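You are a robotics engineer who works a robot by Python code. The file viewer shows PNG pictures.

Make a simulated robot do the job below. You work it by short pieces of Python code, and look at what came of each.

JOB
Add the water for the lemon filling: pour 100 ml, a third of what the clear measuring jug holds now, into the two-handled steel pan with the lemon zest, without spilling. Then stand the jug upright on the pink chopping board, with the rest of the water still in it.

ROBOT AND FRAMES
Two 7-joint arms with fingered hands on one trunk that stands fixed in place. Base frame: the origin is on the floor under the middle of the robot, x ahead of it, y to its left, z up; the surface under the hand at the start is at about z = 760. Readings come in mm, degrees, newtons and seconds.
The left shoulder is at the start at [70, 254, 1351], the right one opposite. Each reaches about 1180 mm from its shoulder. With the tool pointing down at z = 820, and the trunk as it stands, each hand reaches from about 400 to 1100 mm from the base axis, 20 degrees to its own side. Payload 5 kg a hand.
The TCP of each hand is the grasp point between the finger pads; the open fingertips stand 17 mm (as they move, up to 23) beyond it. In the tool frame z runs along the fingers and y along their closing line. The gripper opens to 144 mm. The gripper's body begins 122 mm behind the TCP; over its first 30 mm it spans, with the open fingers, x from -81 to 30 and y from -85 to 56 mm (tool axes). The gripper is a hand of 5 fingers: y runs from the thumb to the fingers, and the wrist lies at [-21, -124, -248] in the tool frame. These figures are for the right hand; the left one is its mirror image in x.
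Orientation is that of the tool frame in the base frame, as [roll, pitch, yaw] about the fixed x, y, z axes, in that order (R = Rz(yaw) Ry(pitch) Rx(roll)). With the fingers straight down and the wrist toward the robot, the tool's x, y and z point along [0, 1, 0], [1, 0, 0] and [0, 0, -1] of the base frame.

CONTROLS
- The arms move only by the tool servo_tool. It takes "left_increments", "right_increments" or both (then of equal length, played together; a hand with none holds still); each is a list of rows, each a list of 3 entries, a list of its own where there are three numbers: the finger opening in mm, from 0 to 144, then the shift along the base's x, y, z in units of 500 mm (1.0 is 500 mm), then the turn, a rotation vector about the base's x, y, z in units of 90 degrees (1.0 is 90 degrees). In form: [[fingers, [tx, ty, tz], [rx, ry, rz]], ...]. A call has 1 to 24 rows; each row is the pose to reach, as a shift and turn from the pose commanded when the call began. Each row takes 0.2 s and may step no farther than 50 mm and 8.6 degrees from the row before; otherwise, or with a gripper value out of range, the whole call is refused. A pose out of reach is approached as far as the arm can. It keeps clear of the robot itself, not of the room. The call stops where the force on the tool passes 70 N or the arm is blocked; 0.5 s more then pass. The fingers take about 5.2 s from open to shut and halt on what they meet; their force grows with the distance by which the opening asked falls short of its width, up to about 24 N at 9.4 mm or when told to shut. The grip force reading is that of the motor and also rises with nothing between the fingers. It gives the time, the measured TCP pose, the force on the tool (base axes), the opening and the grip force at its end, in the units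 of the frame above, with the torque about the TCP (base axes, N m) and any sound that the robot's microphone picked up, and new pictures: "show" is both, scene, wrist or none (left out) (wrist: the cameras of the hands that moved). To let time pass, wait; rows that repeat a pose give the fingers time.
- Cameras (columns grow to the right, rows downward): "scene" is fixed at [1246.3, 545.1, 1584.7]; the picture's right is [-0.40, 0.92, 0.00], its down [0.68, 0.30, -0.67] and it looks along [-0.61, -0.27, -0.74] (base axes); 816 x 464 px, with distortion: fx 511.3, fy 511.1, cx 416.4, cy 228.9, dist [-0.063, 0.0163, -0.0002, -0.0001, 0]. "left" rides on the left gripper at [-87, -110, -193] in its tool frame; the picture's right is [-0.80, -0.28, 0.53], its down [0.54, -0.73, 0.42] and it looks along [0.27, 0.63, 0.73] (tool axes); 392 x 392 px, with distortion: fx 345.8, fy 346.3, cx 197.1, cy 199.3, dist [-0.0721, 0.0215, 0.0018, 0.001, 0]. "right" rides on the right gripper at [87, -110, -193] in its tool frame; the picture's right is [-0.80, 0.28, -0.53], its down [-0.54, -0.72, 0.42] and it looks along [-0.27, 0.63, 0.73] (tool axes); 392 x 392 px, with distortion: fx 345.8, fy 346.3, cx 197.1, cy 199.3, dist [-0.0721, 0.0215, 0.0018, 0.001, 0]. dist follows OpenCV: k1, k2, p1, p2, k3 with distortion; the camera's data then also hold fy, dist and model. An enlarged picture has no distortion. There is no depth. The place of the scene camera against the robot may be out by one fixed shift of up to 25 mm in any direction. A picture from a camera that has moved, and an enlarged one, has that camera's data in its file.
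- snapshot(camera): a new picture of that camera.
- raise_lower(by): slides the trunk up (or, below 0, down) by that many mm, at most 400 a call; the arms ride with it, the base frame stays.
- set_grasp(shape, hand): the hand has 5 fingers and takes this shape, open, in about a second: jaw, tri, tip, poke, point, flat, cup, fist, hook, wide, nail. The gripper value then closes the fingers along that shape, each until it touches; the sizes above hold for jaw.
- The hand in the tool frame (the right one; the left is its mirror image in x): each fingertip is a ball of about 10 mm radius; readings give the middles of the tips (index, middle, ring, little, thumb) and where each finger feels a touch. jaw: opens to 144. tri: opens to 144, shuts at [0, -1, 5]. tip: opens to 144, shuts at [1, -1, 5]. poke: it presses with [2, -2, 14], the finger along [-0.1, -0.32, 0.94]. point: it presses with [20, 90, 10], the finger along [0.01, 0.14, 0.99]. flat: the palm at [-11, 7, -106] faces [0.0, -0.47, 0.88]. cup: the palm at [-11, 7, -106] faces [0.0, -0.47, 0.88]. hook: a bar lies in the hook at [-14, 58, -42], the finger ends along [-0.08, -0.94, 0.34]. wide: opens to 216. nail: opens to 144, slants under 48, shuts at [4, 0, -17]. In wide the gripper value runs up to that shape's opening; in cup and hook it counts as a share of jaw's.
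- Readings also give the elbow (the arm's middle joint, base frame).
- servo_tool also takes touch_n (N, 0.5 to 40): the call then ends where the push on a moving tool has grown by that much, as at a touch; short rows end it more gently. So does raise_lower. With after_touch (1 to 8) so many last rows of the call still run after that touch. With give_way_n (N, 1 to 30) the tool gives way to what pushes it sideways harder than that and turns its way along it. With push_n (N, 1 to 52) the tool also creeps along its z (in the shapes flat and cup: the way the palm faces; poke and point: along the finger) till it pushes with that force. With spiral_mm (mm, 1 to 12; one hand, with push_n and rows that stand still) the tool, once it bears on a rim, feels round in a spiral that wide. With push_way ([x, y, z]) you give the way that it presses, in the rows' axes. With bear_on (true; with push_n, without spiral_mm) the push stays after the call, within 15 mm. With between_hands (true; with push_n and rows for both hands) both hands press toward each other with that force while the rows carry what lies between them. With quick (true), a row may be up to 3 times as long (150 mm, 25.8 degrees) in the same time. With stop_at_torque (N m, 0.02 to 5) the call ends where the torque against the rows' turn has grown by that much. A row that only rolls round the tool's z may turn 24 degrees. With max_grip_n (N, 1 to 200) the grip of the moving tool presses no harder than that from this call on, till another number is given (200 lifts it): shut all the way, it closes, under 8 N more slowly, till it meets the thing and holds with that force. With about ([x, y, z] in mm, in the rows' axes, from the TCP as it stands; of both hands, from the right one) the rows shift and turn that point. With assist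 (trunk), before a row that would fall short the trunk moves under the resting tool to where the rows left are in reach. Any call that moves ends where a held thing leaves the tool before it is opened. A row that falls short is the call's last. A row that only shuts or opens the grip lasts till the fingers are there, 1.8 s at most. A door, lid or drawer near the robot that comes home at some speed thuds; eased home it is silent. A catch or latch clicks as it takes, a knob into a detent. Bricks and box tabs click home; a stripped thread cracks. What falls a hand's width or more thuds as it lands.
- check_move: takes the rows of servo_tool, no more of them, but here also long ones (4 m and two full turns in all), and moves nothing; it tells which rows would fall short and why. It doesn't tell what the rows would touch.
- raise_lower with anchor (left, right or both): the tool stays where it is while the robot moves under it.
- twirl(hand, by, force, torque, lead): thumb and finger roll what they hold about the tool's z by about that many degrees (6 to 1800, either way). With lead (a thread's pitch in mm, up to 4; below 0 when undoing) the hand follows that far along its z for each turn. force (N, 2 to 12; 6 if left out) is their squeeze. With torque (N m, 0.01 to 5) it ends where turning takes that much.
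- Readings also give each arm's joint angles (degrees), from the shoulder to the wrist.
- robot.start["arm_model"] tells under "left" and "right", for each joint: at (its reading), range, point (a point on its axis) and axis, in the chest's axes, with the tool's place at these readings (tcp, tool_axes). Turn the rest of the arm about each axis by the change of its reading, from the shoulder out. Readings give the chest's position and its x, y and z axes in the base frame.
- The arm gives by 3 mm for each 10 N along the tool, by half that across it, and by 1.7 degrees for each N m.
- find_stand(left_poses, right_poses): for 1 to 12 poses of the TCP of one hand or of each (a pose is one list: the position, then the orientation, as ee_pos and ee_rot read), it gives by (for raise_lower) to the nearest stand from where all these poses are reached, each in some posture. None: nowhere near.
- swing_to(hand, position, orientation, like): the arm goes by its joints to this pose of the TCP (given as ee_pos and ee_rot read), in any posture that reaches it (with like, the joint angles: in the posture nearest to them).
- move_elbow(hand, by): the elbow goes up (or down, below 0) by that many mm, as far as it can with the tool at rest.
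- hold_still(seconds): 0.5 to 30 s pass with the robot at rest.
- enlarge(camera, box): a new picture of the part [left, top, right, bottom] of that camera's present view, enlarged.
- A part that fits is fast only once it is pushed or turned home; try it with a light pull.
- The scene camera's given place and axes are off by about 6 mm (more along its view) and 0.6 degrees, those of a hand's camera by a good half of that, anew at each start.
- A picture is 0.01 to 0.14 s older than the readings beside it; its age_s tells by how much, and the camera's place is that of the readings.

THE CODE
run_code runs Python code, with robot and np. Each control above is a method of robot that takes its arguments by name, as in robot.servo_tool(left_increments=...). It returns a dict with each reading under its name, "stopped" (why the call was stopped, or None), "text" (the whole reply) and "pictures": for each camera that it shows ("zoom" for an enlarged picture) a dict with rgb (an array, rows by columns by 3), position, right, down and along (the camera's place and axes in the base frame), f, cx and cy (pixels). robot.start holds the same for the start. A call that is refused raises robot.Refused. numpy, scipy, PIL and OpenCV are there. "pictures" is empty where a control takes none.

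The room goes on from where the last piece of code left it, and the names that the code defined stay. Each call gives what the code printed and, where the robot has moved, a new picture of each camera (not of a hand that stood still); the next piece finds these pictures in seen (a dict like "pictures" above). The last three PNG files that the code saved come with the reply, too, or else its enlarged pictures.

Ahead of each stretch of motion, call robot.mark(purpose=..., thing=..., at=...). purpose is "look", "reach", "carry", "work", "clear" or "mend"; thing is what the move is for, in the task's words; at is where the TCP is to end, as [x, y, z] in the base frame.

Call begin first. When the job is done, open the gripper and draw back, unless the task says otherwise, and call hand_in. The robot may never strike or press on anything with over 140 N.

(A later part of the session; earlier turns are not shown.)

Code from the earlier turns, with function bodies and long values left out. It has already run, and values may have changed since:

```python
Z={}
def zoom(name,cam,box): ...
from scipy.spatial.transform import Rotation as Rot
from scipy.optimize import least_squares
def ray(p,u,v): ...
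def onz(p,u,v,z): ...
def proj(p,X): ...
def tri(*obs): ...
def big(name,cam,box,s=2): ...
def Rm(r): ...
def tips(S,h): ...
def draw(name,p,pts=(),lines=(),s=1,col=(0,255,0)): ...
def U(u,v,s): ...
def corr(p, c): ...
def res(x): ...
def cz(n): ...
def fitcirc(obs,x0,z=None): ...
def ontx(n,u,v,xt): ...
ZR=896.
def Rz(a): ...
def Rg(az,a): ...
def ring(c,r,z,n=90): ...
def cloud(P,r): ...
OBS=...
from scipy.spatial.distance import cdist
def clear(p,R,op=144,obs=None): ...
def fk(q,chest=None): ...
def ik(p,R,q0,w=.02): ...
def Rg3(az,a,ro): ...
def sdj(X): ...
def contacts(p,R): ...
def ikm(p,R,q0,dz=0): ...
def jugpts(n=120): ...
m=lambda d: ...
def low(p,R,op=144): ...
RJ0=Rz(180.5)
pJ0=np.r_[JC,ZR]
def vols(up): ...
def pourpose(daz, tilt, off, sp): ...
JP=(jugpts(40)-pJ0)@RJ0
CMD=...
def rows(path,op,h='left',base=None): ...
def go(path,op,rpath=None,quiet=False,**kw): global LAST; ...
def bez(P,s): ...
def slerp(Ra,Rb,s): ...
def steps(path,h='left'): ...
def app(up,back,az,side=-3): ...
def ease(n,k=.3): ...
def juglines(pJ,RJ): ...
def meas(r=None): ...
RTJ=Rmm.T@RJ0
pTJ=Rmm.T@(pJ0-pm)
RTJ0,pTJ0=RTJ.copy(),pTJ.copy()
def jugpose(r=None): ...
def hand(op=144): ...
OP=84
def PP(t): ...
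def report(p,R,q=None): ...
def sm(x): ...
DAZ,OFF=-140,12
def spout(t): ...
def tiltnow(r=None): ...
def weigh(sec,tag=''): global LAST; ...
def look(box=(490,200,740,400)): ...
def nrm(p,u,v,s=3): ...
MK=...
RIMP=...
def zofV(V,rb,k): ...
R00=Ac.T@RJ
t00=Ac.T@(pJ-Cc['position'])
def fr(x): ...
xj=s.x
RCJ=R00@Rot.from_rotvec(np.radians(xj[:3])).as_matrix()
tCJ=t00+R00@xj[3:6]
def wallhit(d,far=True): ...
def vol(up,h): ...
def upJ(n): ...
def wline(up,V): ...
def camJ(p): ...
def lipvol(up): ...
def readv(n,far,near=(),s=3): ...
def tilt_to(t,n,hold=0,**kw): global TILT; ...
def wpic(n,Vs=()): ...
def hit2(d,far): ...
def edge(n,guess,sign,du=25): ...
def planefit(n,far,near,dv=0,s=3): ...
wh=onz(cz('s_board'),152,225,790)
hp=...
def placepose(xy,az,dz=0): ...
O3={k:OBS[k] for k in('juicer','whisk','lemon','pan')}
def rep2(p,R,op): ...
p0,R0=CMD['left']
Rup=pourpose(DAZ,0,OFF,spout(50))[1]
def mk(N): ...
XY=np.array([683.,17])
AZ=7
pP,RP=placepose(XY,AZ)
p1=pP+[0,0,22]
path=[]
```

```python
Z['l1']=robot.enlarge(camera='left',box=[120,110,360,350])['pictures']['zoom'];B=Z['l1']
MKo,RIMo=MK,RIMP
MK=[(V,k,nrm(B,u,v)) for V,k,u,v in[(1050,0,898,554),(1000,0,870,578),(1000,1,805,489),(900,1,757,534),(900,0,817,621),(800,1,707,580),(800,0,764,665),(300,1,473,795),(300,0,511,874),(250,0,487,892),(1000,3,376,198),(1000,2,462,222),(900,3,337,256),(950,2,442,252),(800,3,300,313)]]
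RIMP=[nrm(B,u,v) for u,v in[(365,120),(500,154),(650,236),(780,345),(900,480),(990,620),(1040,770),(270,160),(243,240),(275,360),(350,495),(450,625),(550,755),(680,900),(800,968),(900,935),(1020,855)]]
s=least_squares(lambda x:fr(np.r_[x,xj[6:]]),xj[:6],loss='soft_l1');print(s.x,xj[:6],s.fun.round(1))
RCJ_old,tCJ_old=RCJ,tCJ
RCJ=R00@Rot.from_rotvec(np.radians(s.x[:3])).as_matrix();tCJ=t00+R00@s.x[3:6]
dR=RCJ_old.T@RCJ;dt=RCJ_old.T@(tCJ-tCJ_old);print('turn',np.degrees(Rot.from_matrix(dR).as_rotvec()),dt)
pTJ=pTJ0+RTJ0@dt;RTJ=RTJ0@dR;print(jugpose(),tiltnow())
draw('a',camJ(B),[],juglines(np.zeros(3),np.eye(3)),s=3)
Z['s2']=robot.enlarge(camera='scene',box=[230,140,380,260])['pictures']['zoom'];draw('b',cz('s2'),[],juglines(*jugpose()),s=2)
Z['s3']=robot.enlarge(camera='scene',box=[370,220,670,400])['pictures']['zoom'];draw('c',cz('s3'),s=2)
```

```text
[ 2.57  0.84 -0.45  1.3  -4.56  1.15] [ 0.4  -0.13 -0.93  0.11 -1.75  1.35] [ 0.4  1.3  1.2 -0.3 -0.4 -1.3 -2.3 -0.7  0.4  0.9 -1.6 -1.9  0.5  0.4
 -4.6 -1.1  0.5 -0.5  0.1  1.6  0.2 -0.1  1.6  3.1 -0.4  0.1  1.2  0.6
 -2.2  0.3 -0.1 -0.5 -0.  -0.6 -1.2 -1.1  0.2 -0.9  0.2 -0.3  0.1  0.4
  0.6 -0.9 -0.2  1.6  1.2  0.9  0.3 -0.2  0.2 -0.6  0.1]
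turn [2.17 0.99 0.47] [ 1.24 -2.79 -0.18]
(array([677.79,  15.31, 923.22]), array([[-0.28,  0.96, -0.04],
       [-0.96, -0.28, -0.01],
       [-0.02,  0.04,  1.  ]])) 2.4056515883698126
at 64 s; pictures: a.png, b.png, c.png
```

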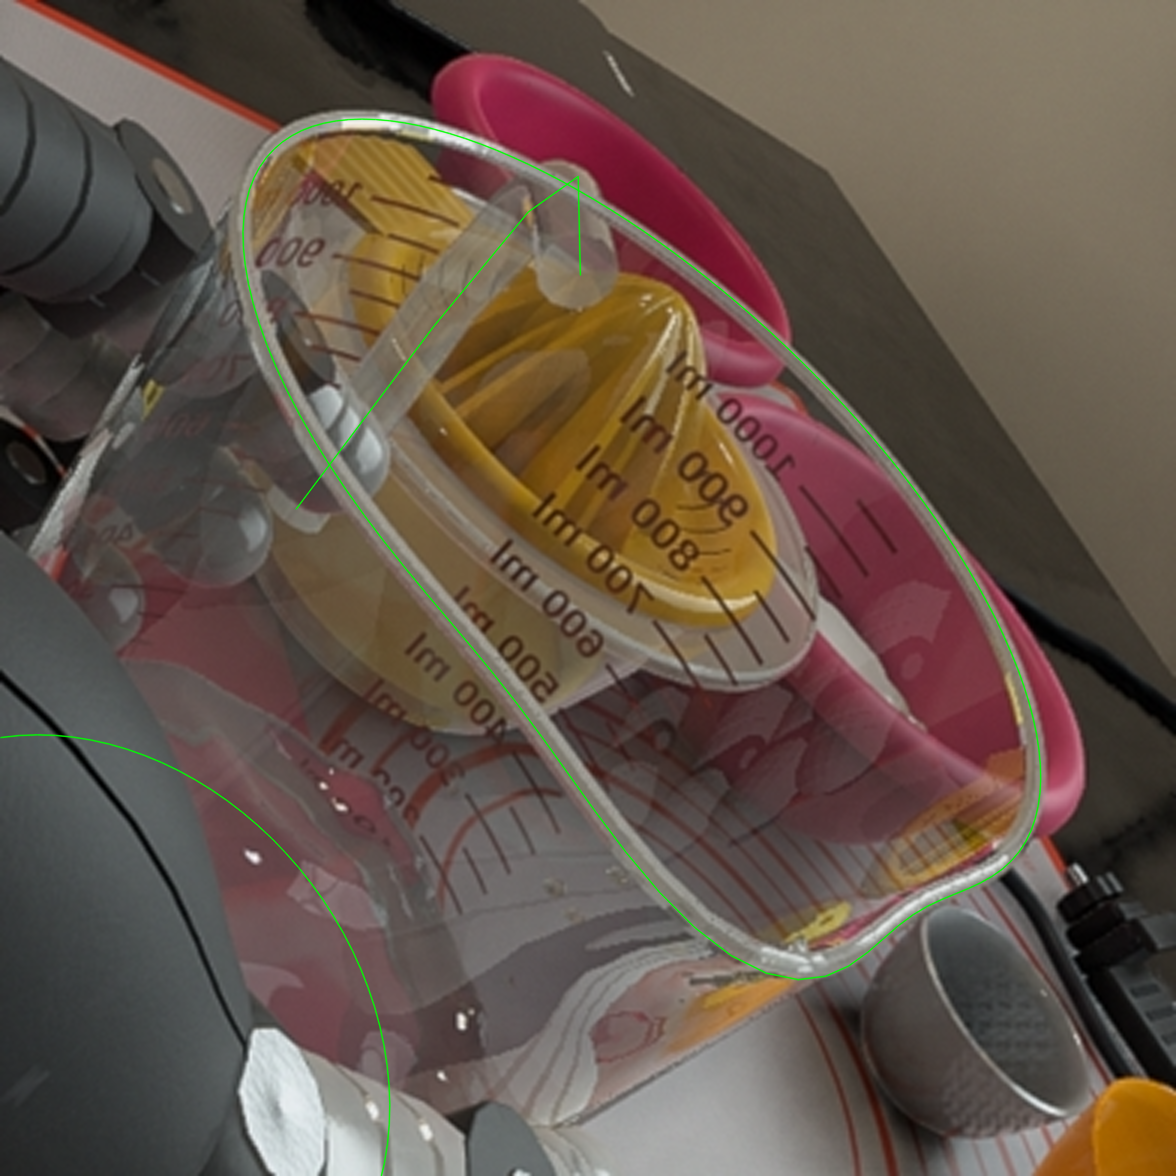

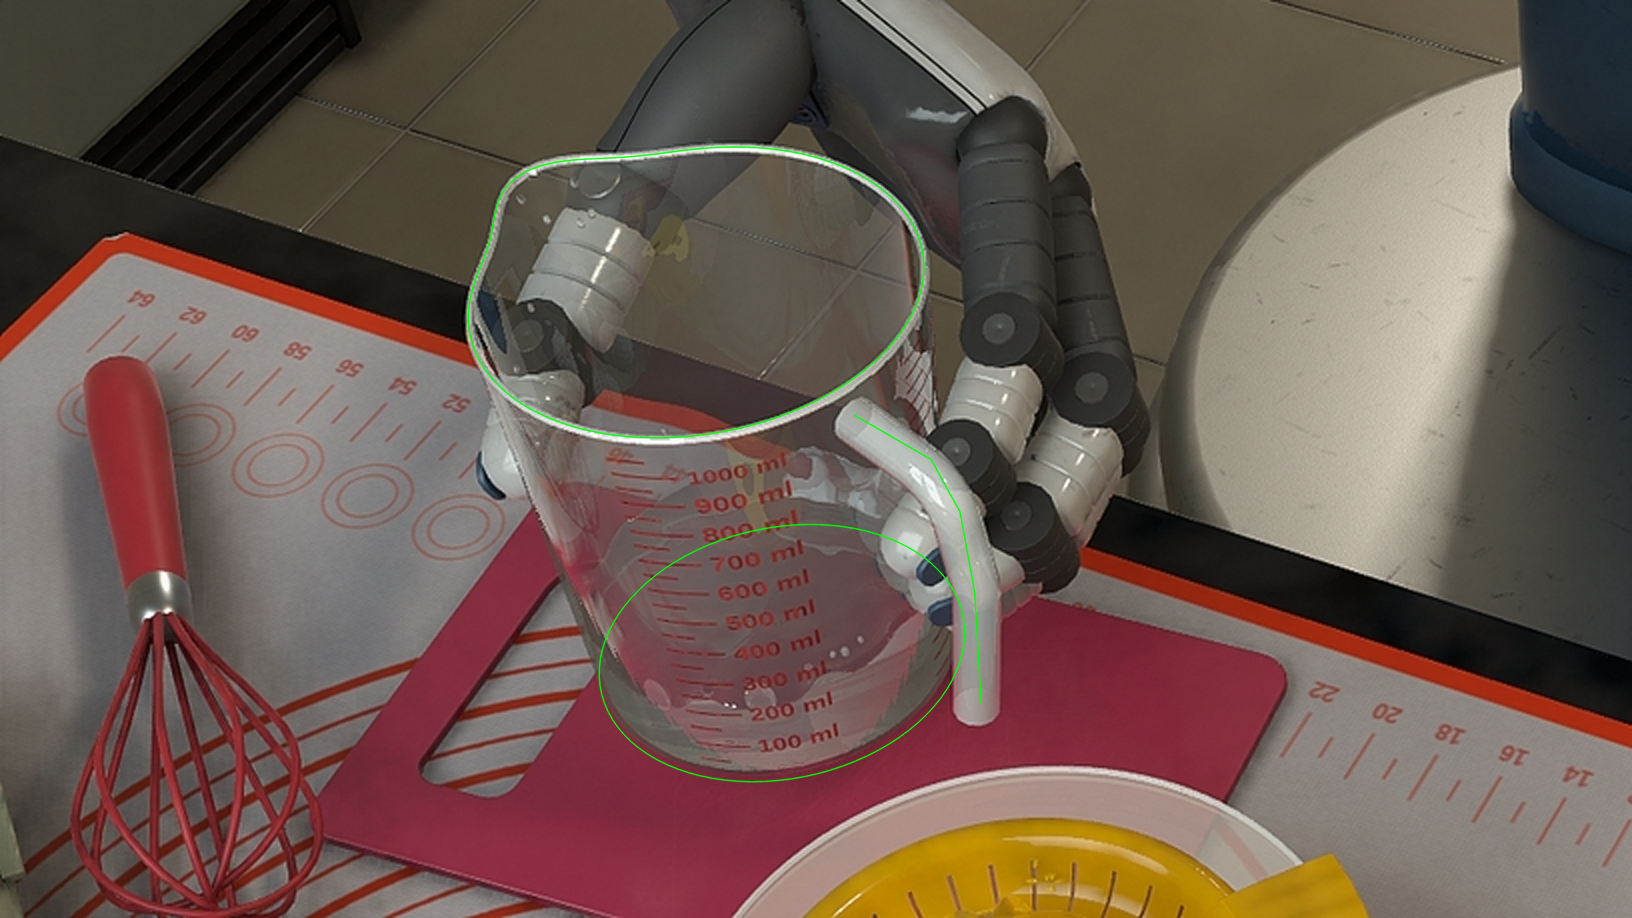

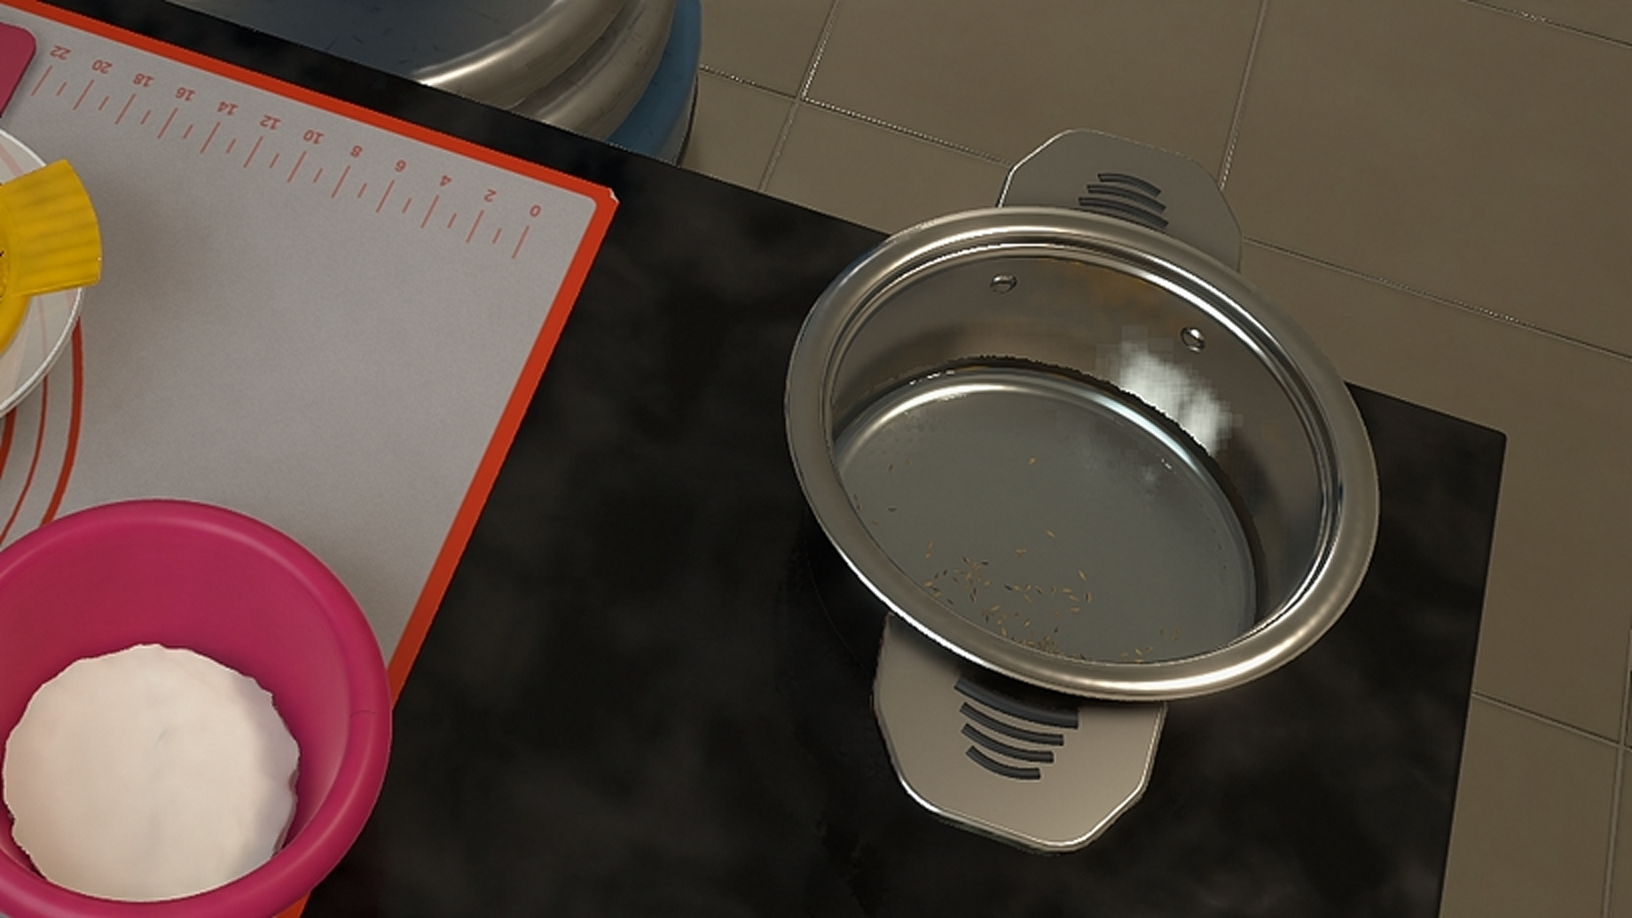

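```python
XY=np.array([684.,18]);pP,RP=placepose(XY,7.5)
CMD['left']=list(meas());p0,R0=CMD['left']
robot.mark(purpose='carry',thing='clear measuring jug onto the pink chopping board',at=pP.tolist())
hs=[20,15.5,11,7,4,2,0.5,-1,-2.5,-4,-5.5,-7]
path=[(np.r_[(p0+(pP-p0)*sm((i+1)/5))[:2],pP[2]+h],slerp(R0,RP,sm((i+1)/5))) for i,h in enumerate(hs)]
print(p0,pP)
r=go(path,OP,touch_n=3)
print(jugpose(),tiltnow())
look((230,140,380,270))
```

```text
[685.1  17.3 855.3] [688.51  19.4  830.83]
stopped: stopped in row 9 (left hand): the force on the tool changed by as much as was asked; the commanded pose now lies on the row's line, as far along as the tool got
time: 66.2
left_ee_pos: [687.9, 18.5, 833.1]
left_ee_rot: [-179.4, 69.4, -172.0]
left_force: [-0.2, 0.4, -1.7]
left_torque: [-0.02, 0.04, -0.02]
left_finger_gap: 97.1
left_grasp_force: 23.8
left_shape: jaw
left_fingertips: [[-8.1, 59.5, 6.4], [14.1, 59.4, 6.8], [38.8, 57.4, -0.1], [59.1, 51.5, -15.6], [-1.6, -60.6, 4.3]]
left_touch: [[-9.6, 52.4, -0.3], [15.1, 52.2, 3.7], [38.1, 49.5, 1.0], -, [-1.4, -52.8, -1.6]]
left_joint angles: [14.3, -1.2, -54.5, 85.5, 116.6, 101.6, -14.0]
left_elbow: [204.2, 216.0, 905.1]
left joints allow a turn about the tool's z of: [200.0, -30.0]
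trunk travel left (down, up): [-448.0, 492.0]
chest position: [7.8, -0.7, 1350.3]
chest axes: [[1.0, 0.0, -0.0054], [0.0, 1.0, 0.0009], [0.0054, -0.0009, 1.0]]
stopped in row 9 (left hand): the force on the tool changed by as much as was asked; the commanded pose now lies on the row's line, as far along as the tool got
(array([683.73,  17.41, 901.3 ]), array([[-0.26,  0.96,  0.  ],
       [-0.96, -0.26,  0.01],
       [ 0.01, -0.  ,  1.  ]])) 0.4476739348733826
at 66 s; pictures: scene, left, a.png, b.png
```

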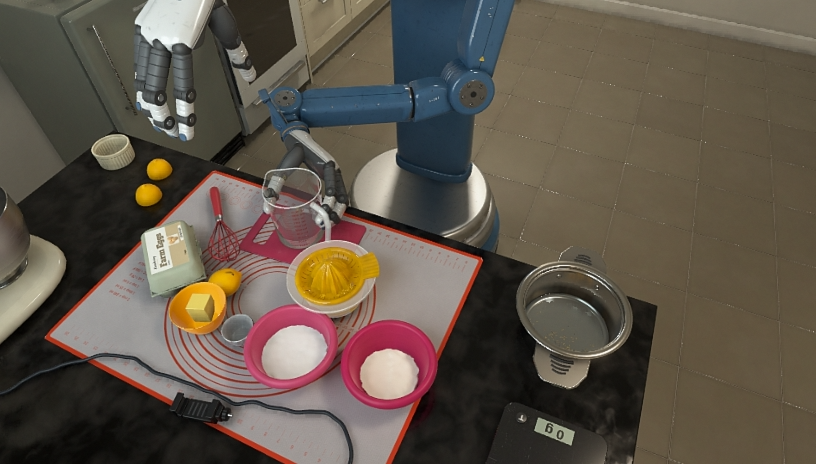

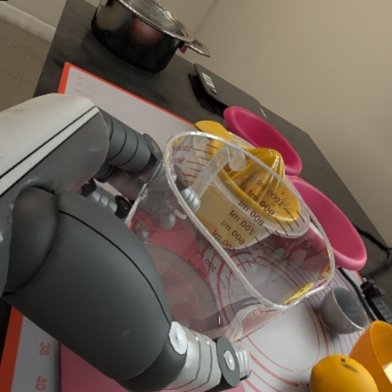

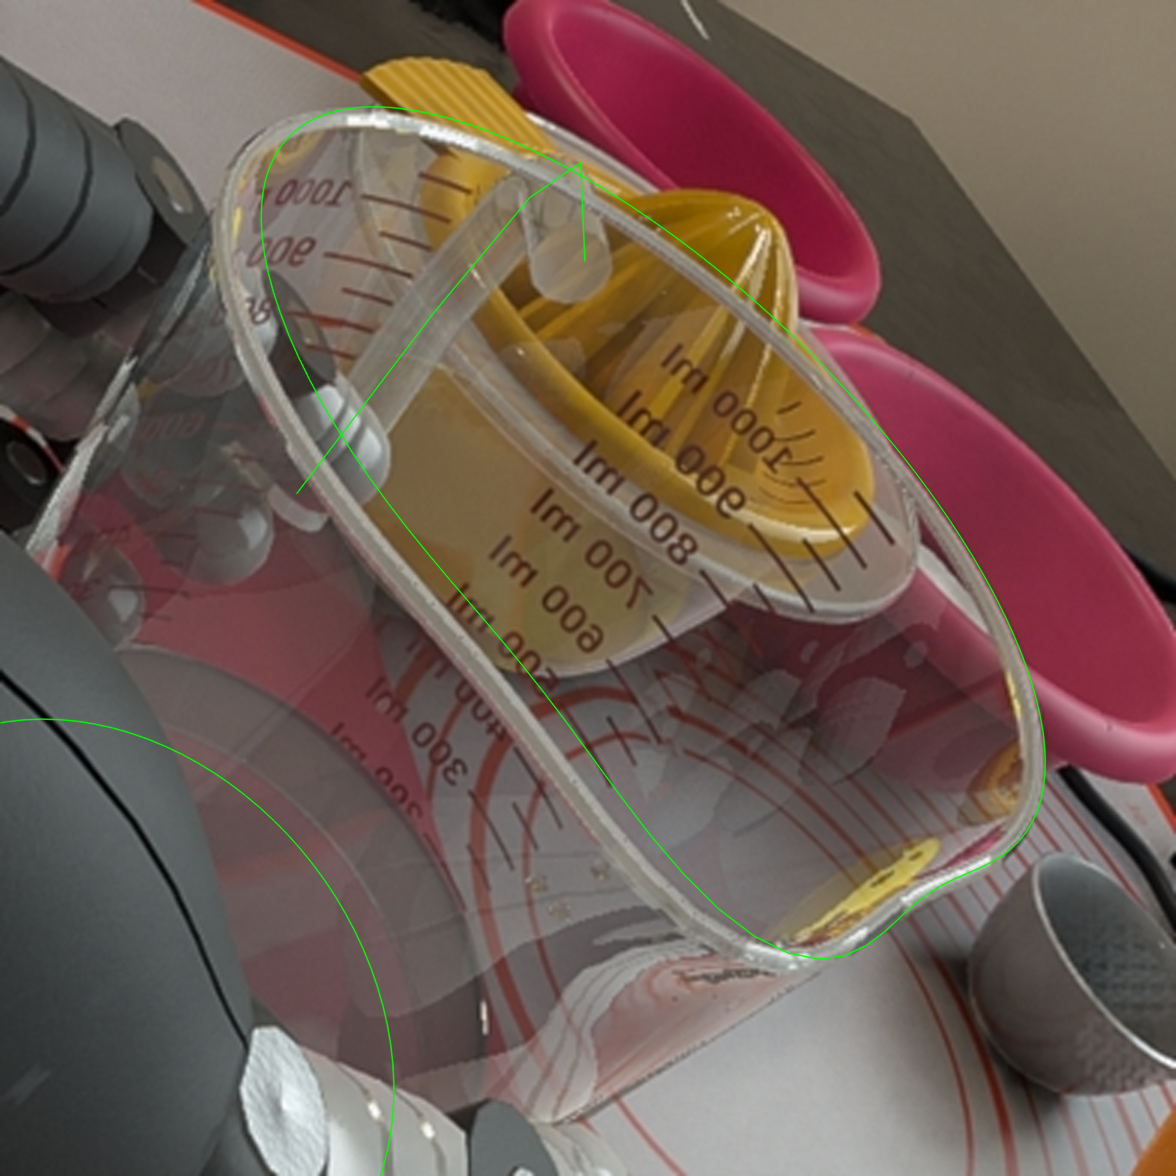

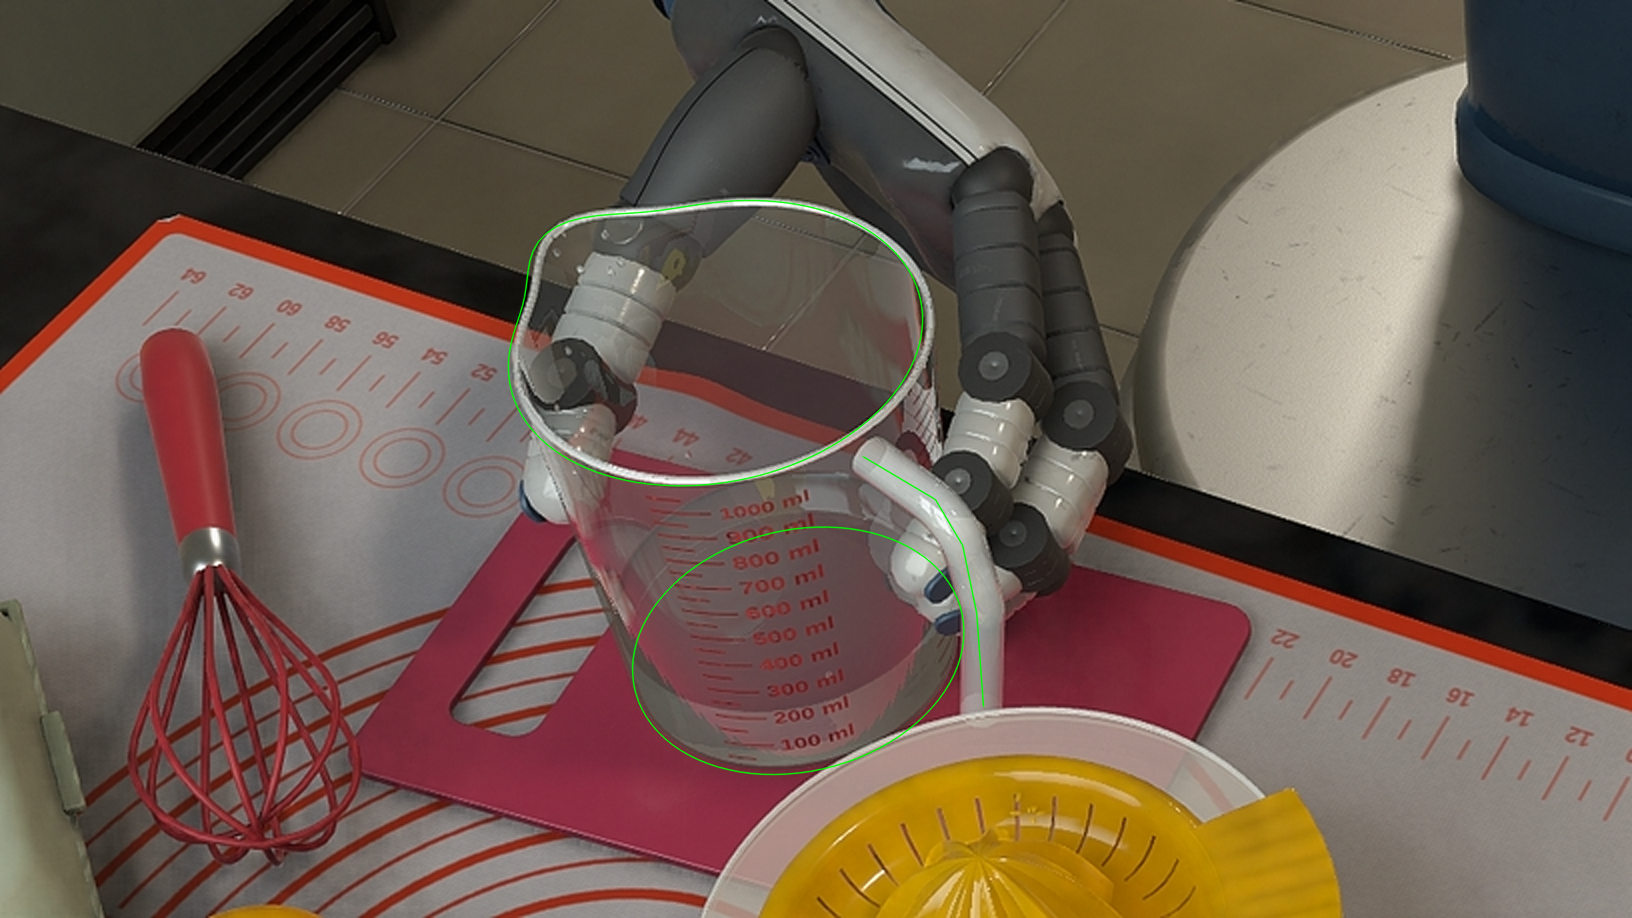

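```python
pJ,RJ=jugpose();p0,R0=CMD['left']
O4={'jug':cloud(pJ+((jugpts(80)-pJ0)@RJ0)@RJ.T,0),'handle':cloud(pJ+hp@RJ.T,7),'juicer':OBS['juicer']}
f=Rz(8)[:,0];l=Rz(8)[:,1]
pe=p0-f*150+l*45+[0,0,70]
ret=[(bez([p0-[0,0,1],p0-f*70+[0,0,10],p0-f*125+[0,0,30],pe],s),Rz(-20*s*s)@R0) for s in ease(11,.4)]
for p,R in [(p0,R0)]+ret:
    c=clear(p,R,140,O4);print(p.round(),[m(c[k]) for k in c],low(p,R))
print(robot.check_move(left_increments=rows(ret,140))['text'])
```

```text
[688.  18. 833.] [('i', 4), ('i', 6), ('i', 39)] 14
[683.  18. 833.] [('i', 6), ('i', 10), ('i', 43)] 14
[670.  16. 835.] [('i', 11), ('i', 23), ('i', 55)] 16
[651.  14. 839.] [('i', 18), ('i', 42), ('i', 73)] 20
[628.  11. 845.] [('i', 27), ('i', 64), ('i', 93)] 26
[606.  11. 853.] [('i', 39), ('i', 79), ('i', 112)] 34
[586.  12. 861.] [('i', 51), ('i', 93), ('i', 128)] 42
[568.  17. 872.] [('i', 64), ('i', 105), ('i', 142)] 53
[553.  24. 883.] [('i', 75), ('i', 116), ('i', 153)] 64
[542.  32. 893.] [('i', 84), ('i', 124), ('i', 160)] 74
[535.  39. 900.] [('i', 90), ('i', 130), ('m', 164)] 82
[533.  42. 903.] [('i', 93), ('i', 131), ('m', 165)] 84
every row is in reach
left fingertips at the last pose, as now bent (base frame): [[556.0, 100.0, 907.0], [548.0, 102.0, 885.0], [534.0, 103.0, 865.0], [512.0, 102.0, 852.0], [526.0, -15.0, 902.0]]
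at 66 s; pictures: scene
```

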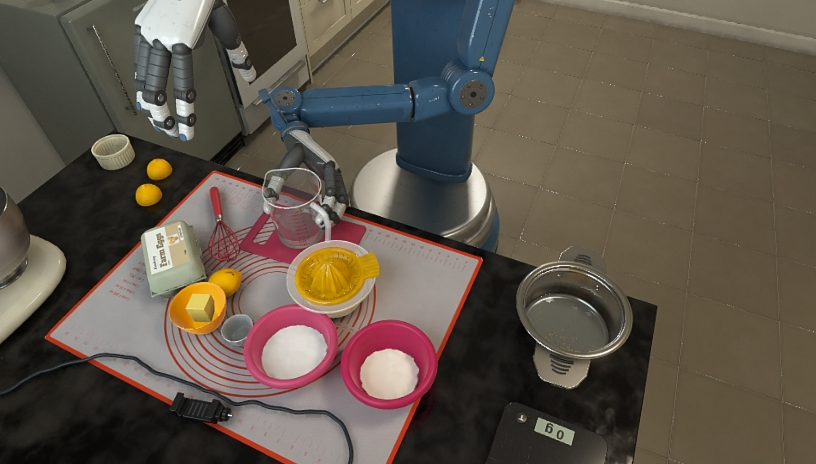

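```python
robot.mark(purpose='clear',thing='clear measuring jug',at=pe.tolist())
r=go([(p0,R0)],126)
Z['l_lev1']=robot.enlarge(camera='left',box=[120,200,260,340])['pictures']['zoom'];draw('a',cz('l_lev1'),s=3)
assert r['left_finger_gap']>120 and r['stopped'] is None
r=go(ret,[126,126]+[144]*9)
Z['s2']=robot.enlarge(camera='scene',box=[230,140,380,270])['pictures']['zoom'];draw('b',cz('s2'),s=2)
Z['l2']=robot.enlarge(camera='left',box=[180,180,392,392])['pictures']['zoom'];draw('c',cz('l2'),s=3)
```

```text
stopped: None
time: 68.7
left_ee_pos: [689.9, 19.1, 830.5]
left_ee_rot: [-179.2, 69.5, -172.0]
left_force: [0.1, 0.3, 1.0]
left_mean force: [-0.02, -0.04, -0.32]
left_torque: [-0.03, 0.01, 0.06]
left_finger_gap: 125.6
left_grasp_force: 0.1
left_shape: jaw
left_fingertips: [[-8.1, 72.7, 5.7], [16.2, 72.0, 6.2], [38.9, 72.7, 0.2], [59.9, 70.2, -21.2], [0.2, -74.7, 3.3]]
left_joint angles: [14.3, -1.1, -54.4, 85.3, 116.6, 101.4, -13.7]
left_elbow: [208.6, 215.1, 903.7]
left joints allow a turn about the tool's z of: [200.0, -30.0]
trunk travel left (down, up): [-448.0, 492.0]
chest position: [7.6, -0.7, 1350.3]
chest axes: [[1.0, 0.0, -0.0052], [0.0, 1.0, 0.0009], [0.0052, -0.0009, 1.0]]
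stopped: None
time: 71.4
left_ee_pos: [533.9, 45.6, 902.2]
left_ee_rot: [-178.1, 69.5, 169.2]
left_force: [0.2, 0.1, 0.0]
left_torque: [-0.03, 0.02, 0.01]
left_finger_gap: 137.6
left_grasp_force: 0.1
left_shape: jaw
left_fingertips: [[-8.7, 80.2, 5.3], [15.8, 81.5, 5.9], [40.4, 82.9, 0.0], [61.5, 80.0, -26.8], [-0.9, -82.4, 3.3]]
left_joint angles: [-0.2, 17.0, -61.9, 120.4, 113.6, 95.2, -26.2]
left_elbow: [84.5, 360.4, 893.3]
left joints allow a turn about the tool's z of: [210.0, -90.0]
trunk travel left (down, up): [-448.0, 492.0]
chest position: [6.6, 0.4, 1349.9]
chest axes: [[1.0, 0.0, -0.0044], [0.0, 1.0, 0.0003], [0.0044, -0.0003, 1.0]]
at 72 s; pictures: scene, left, a.png, b.png, c.png
```

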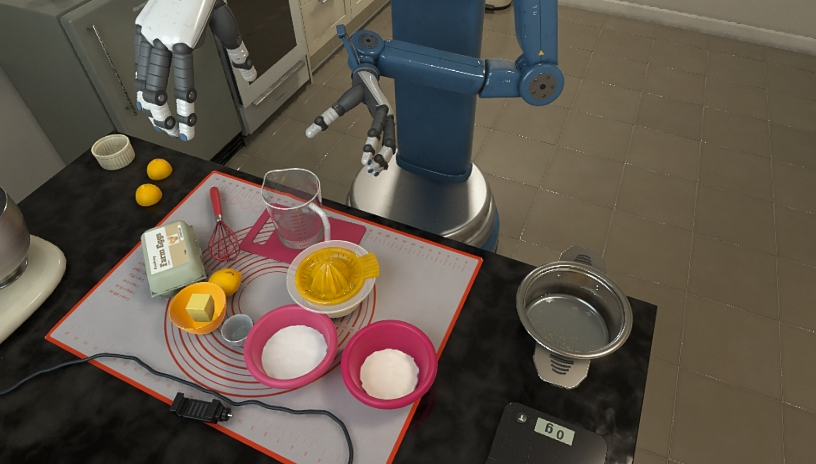

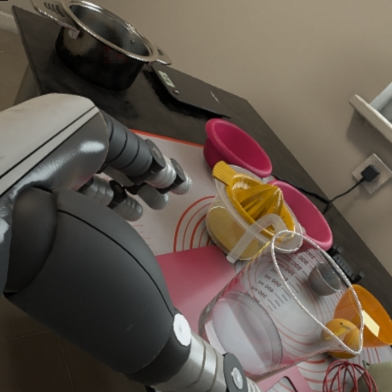

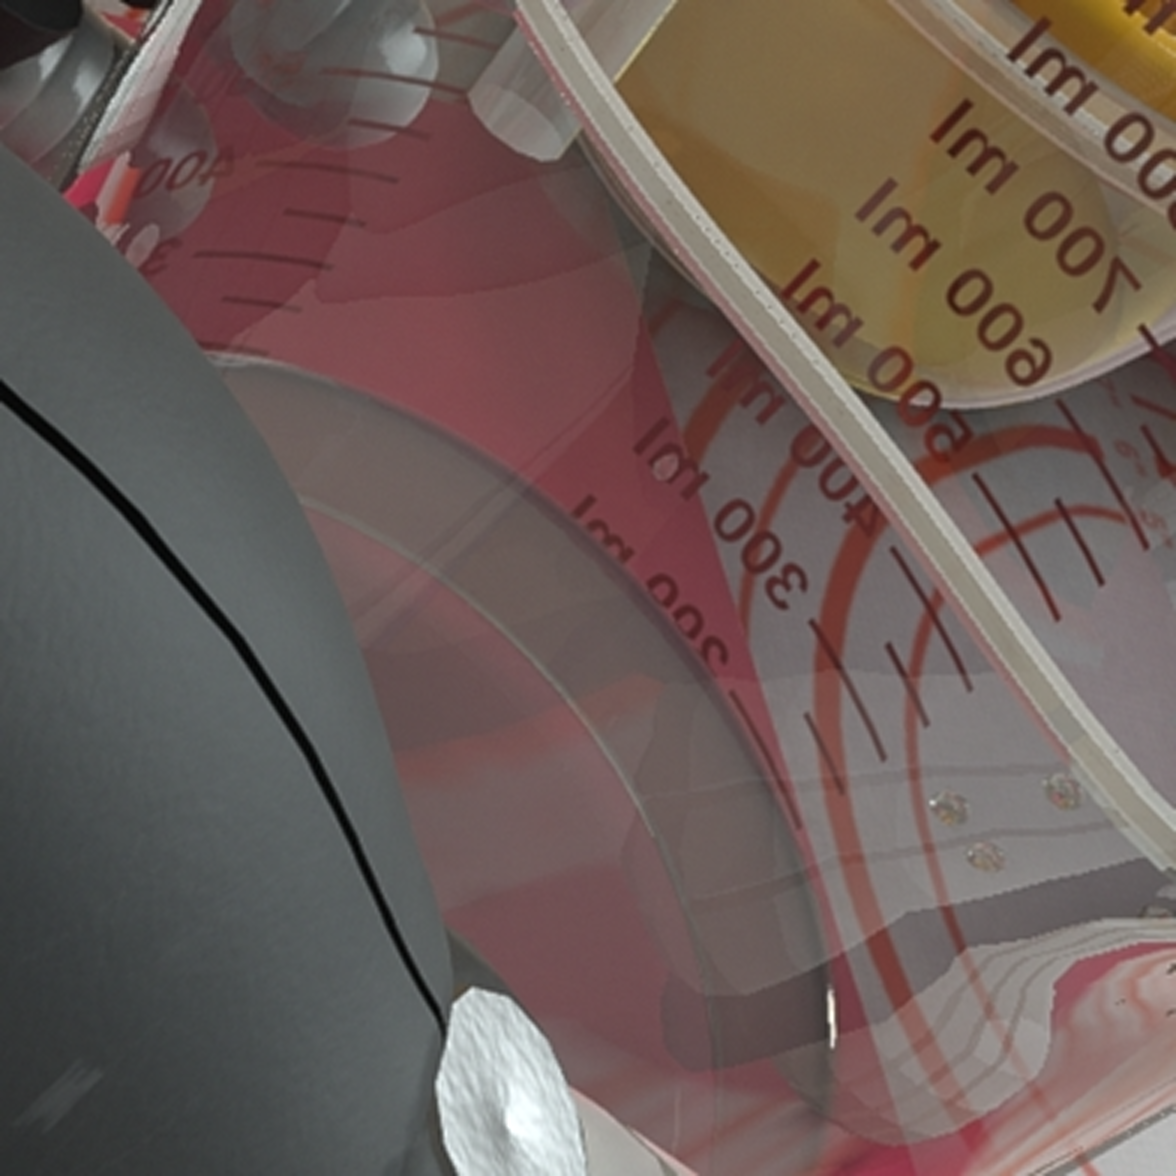

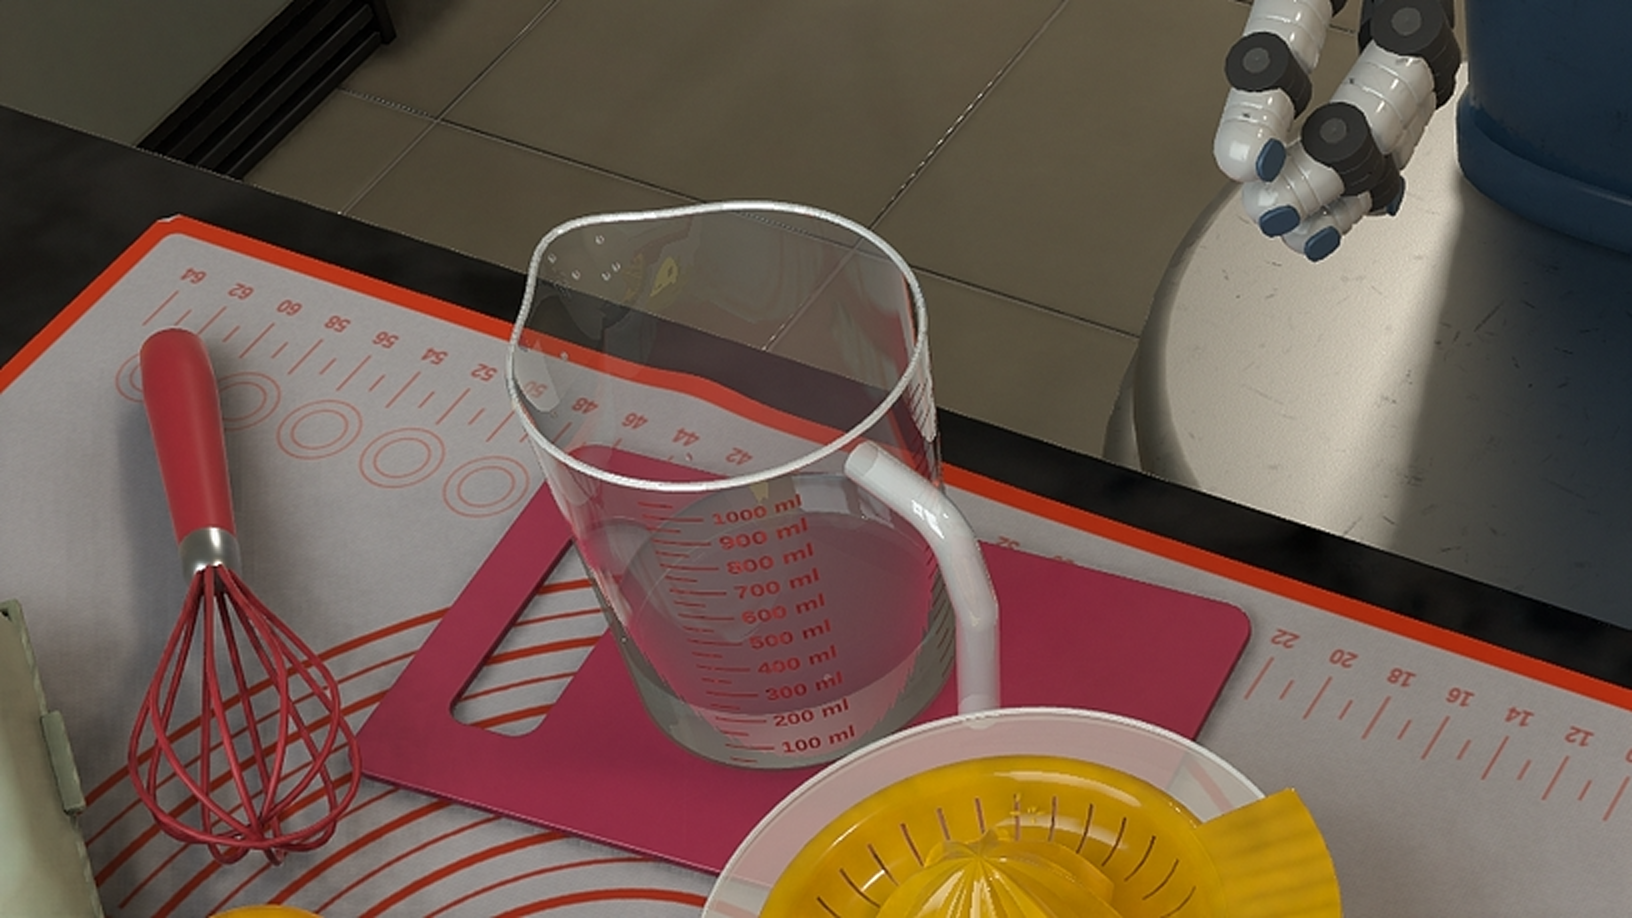

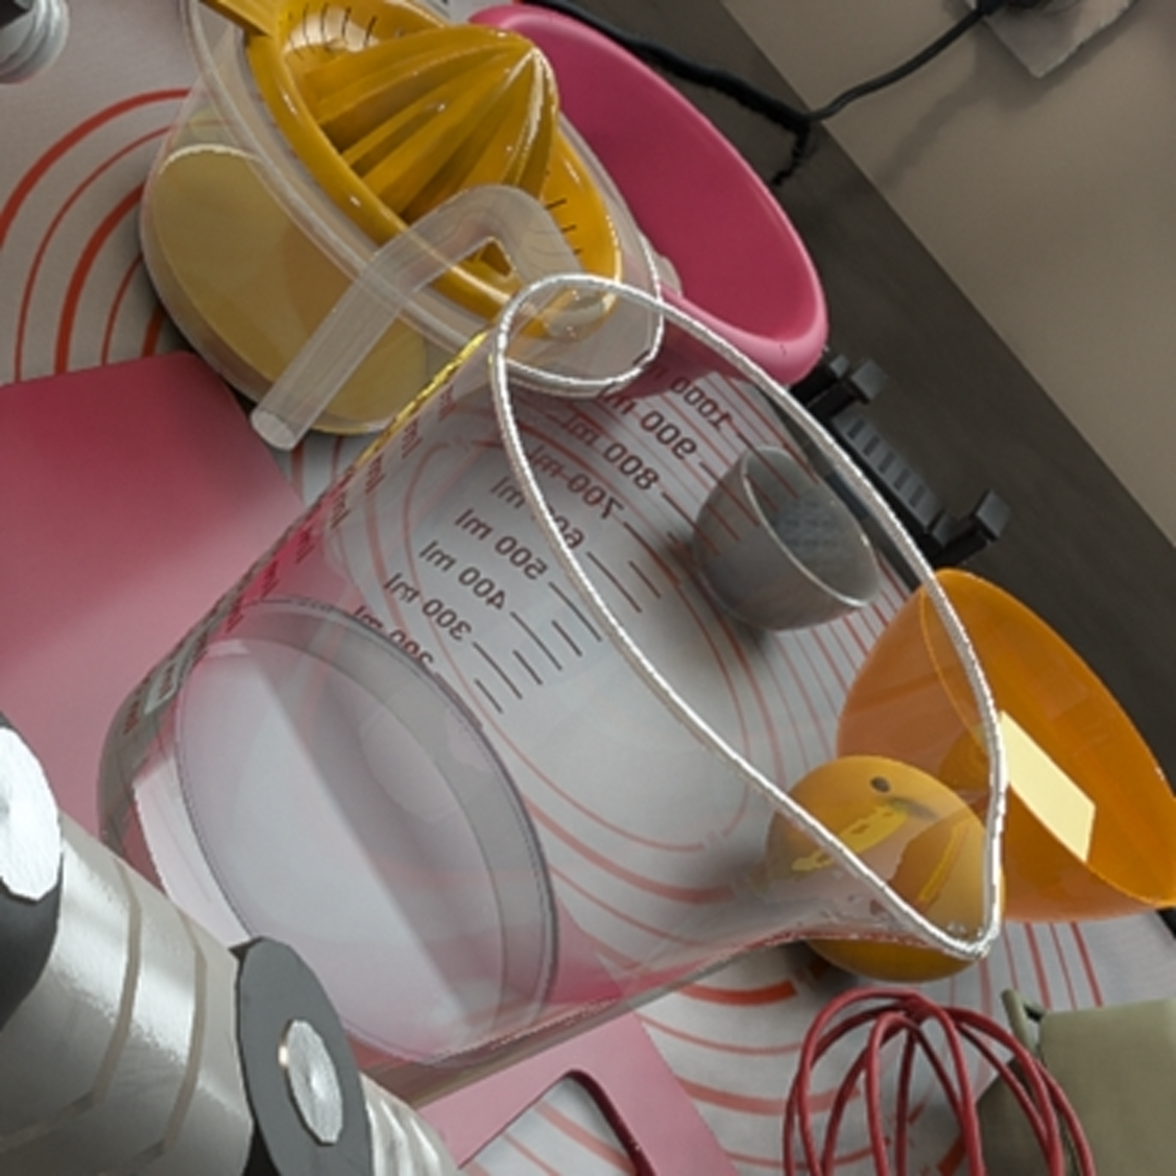

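Request:
hand_in()

```text
Handed in.
```

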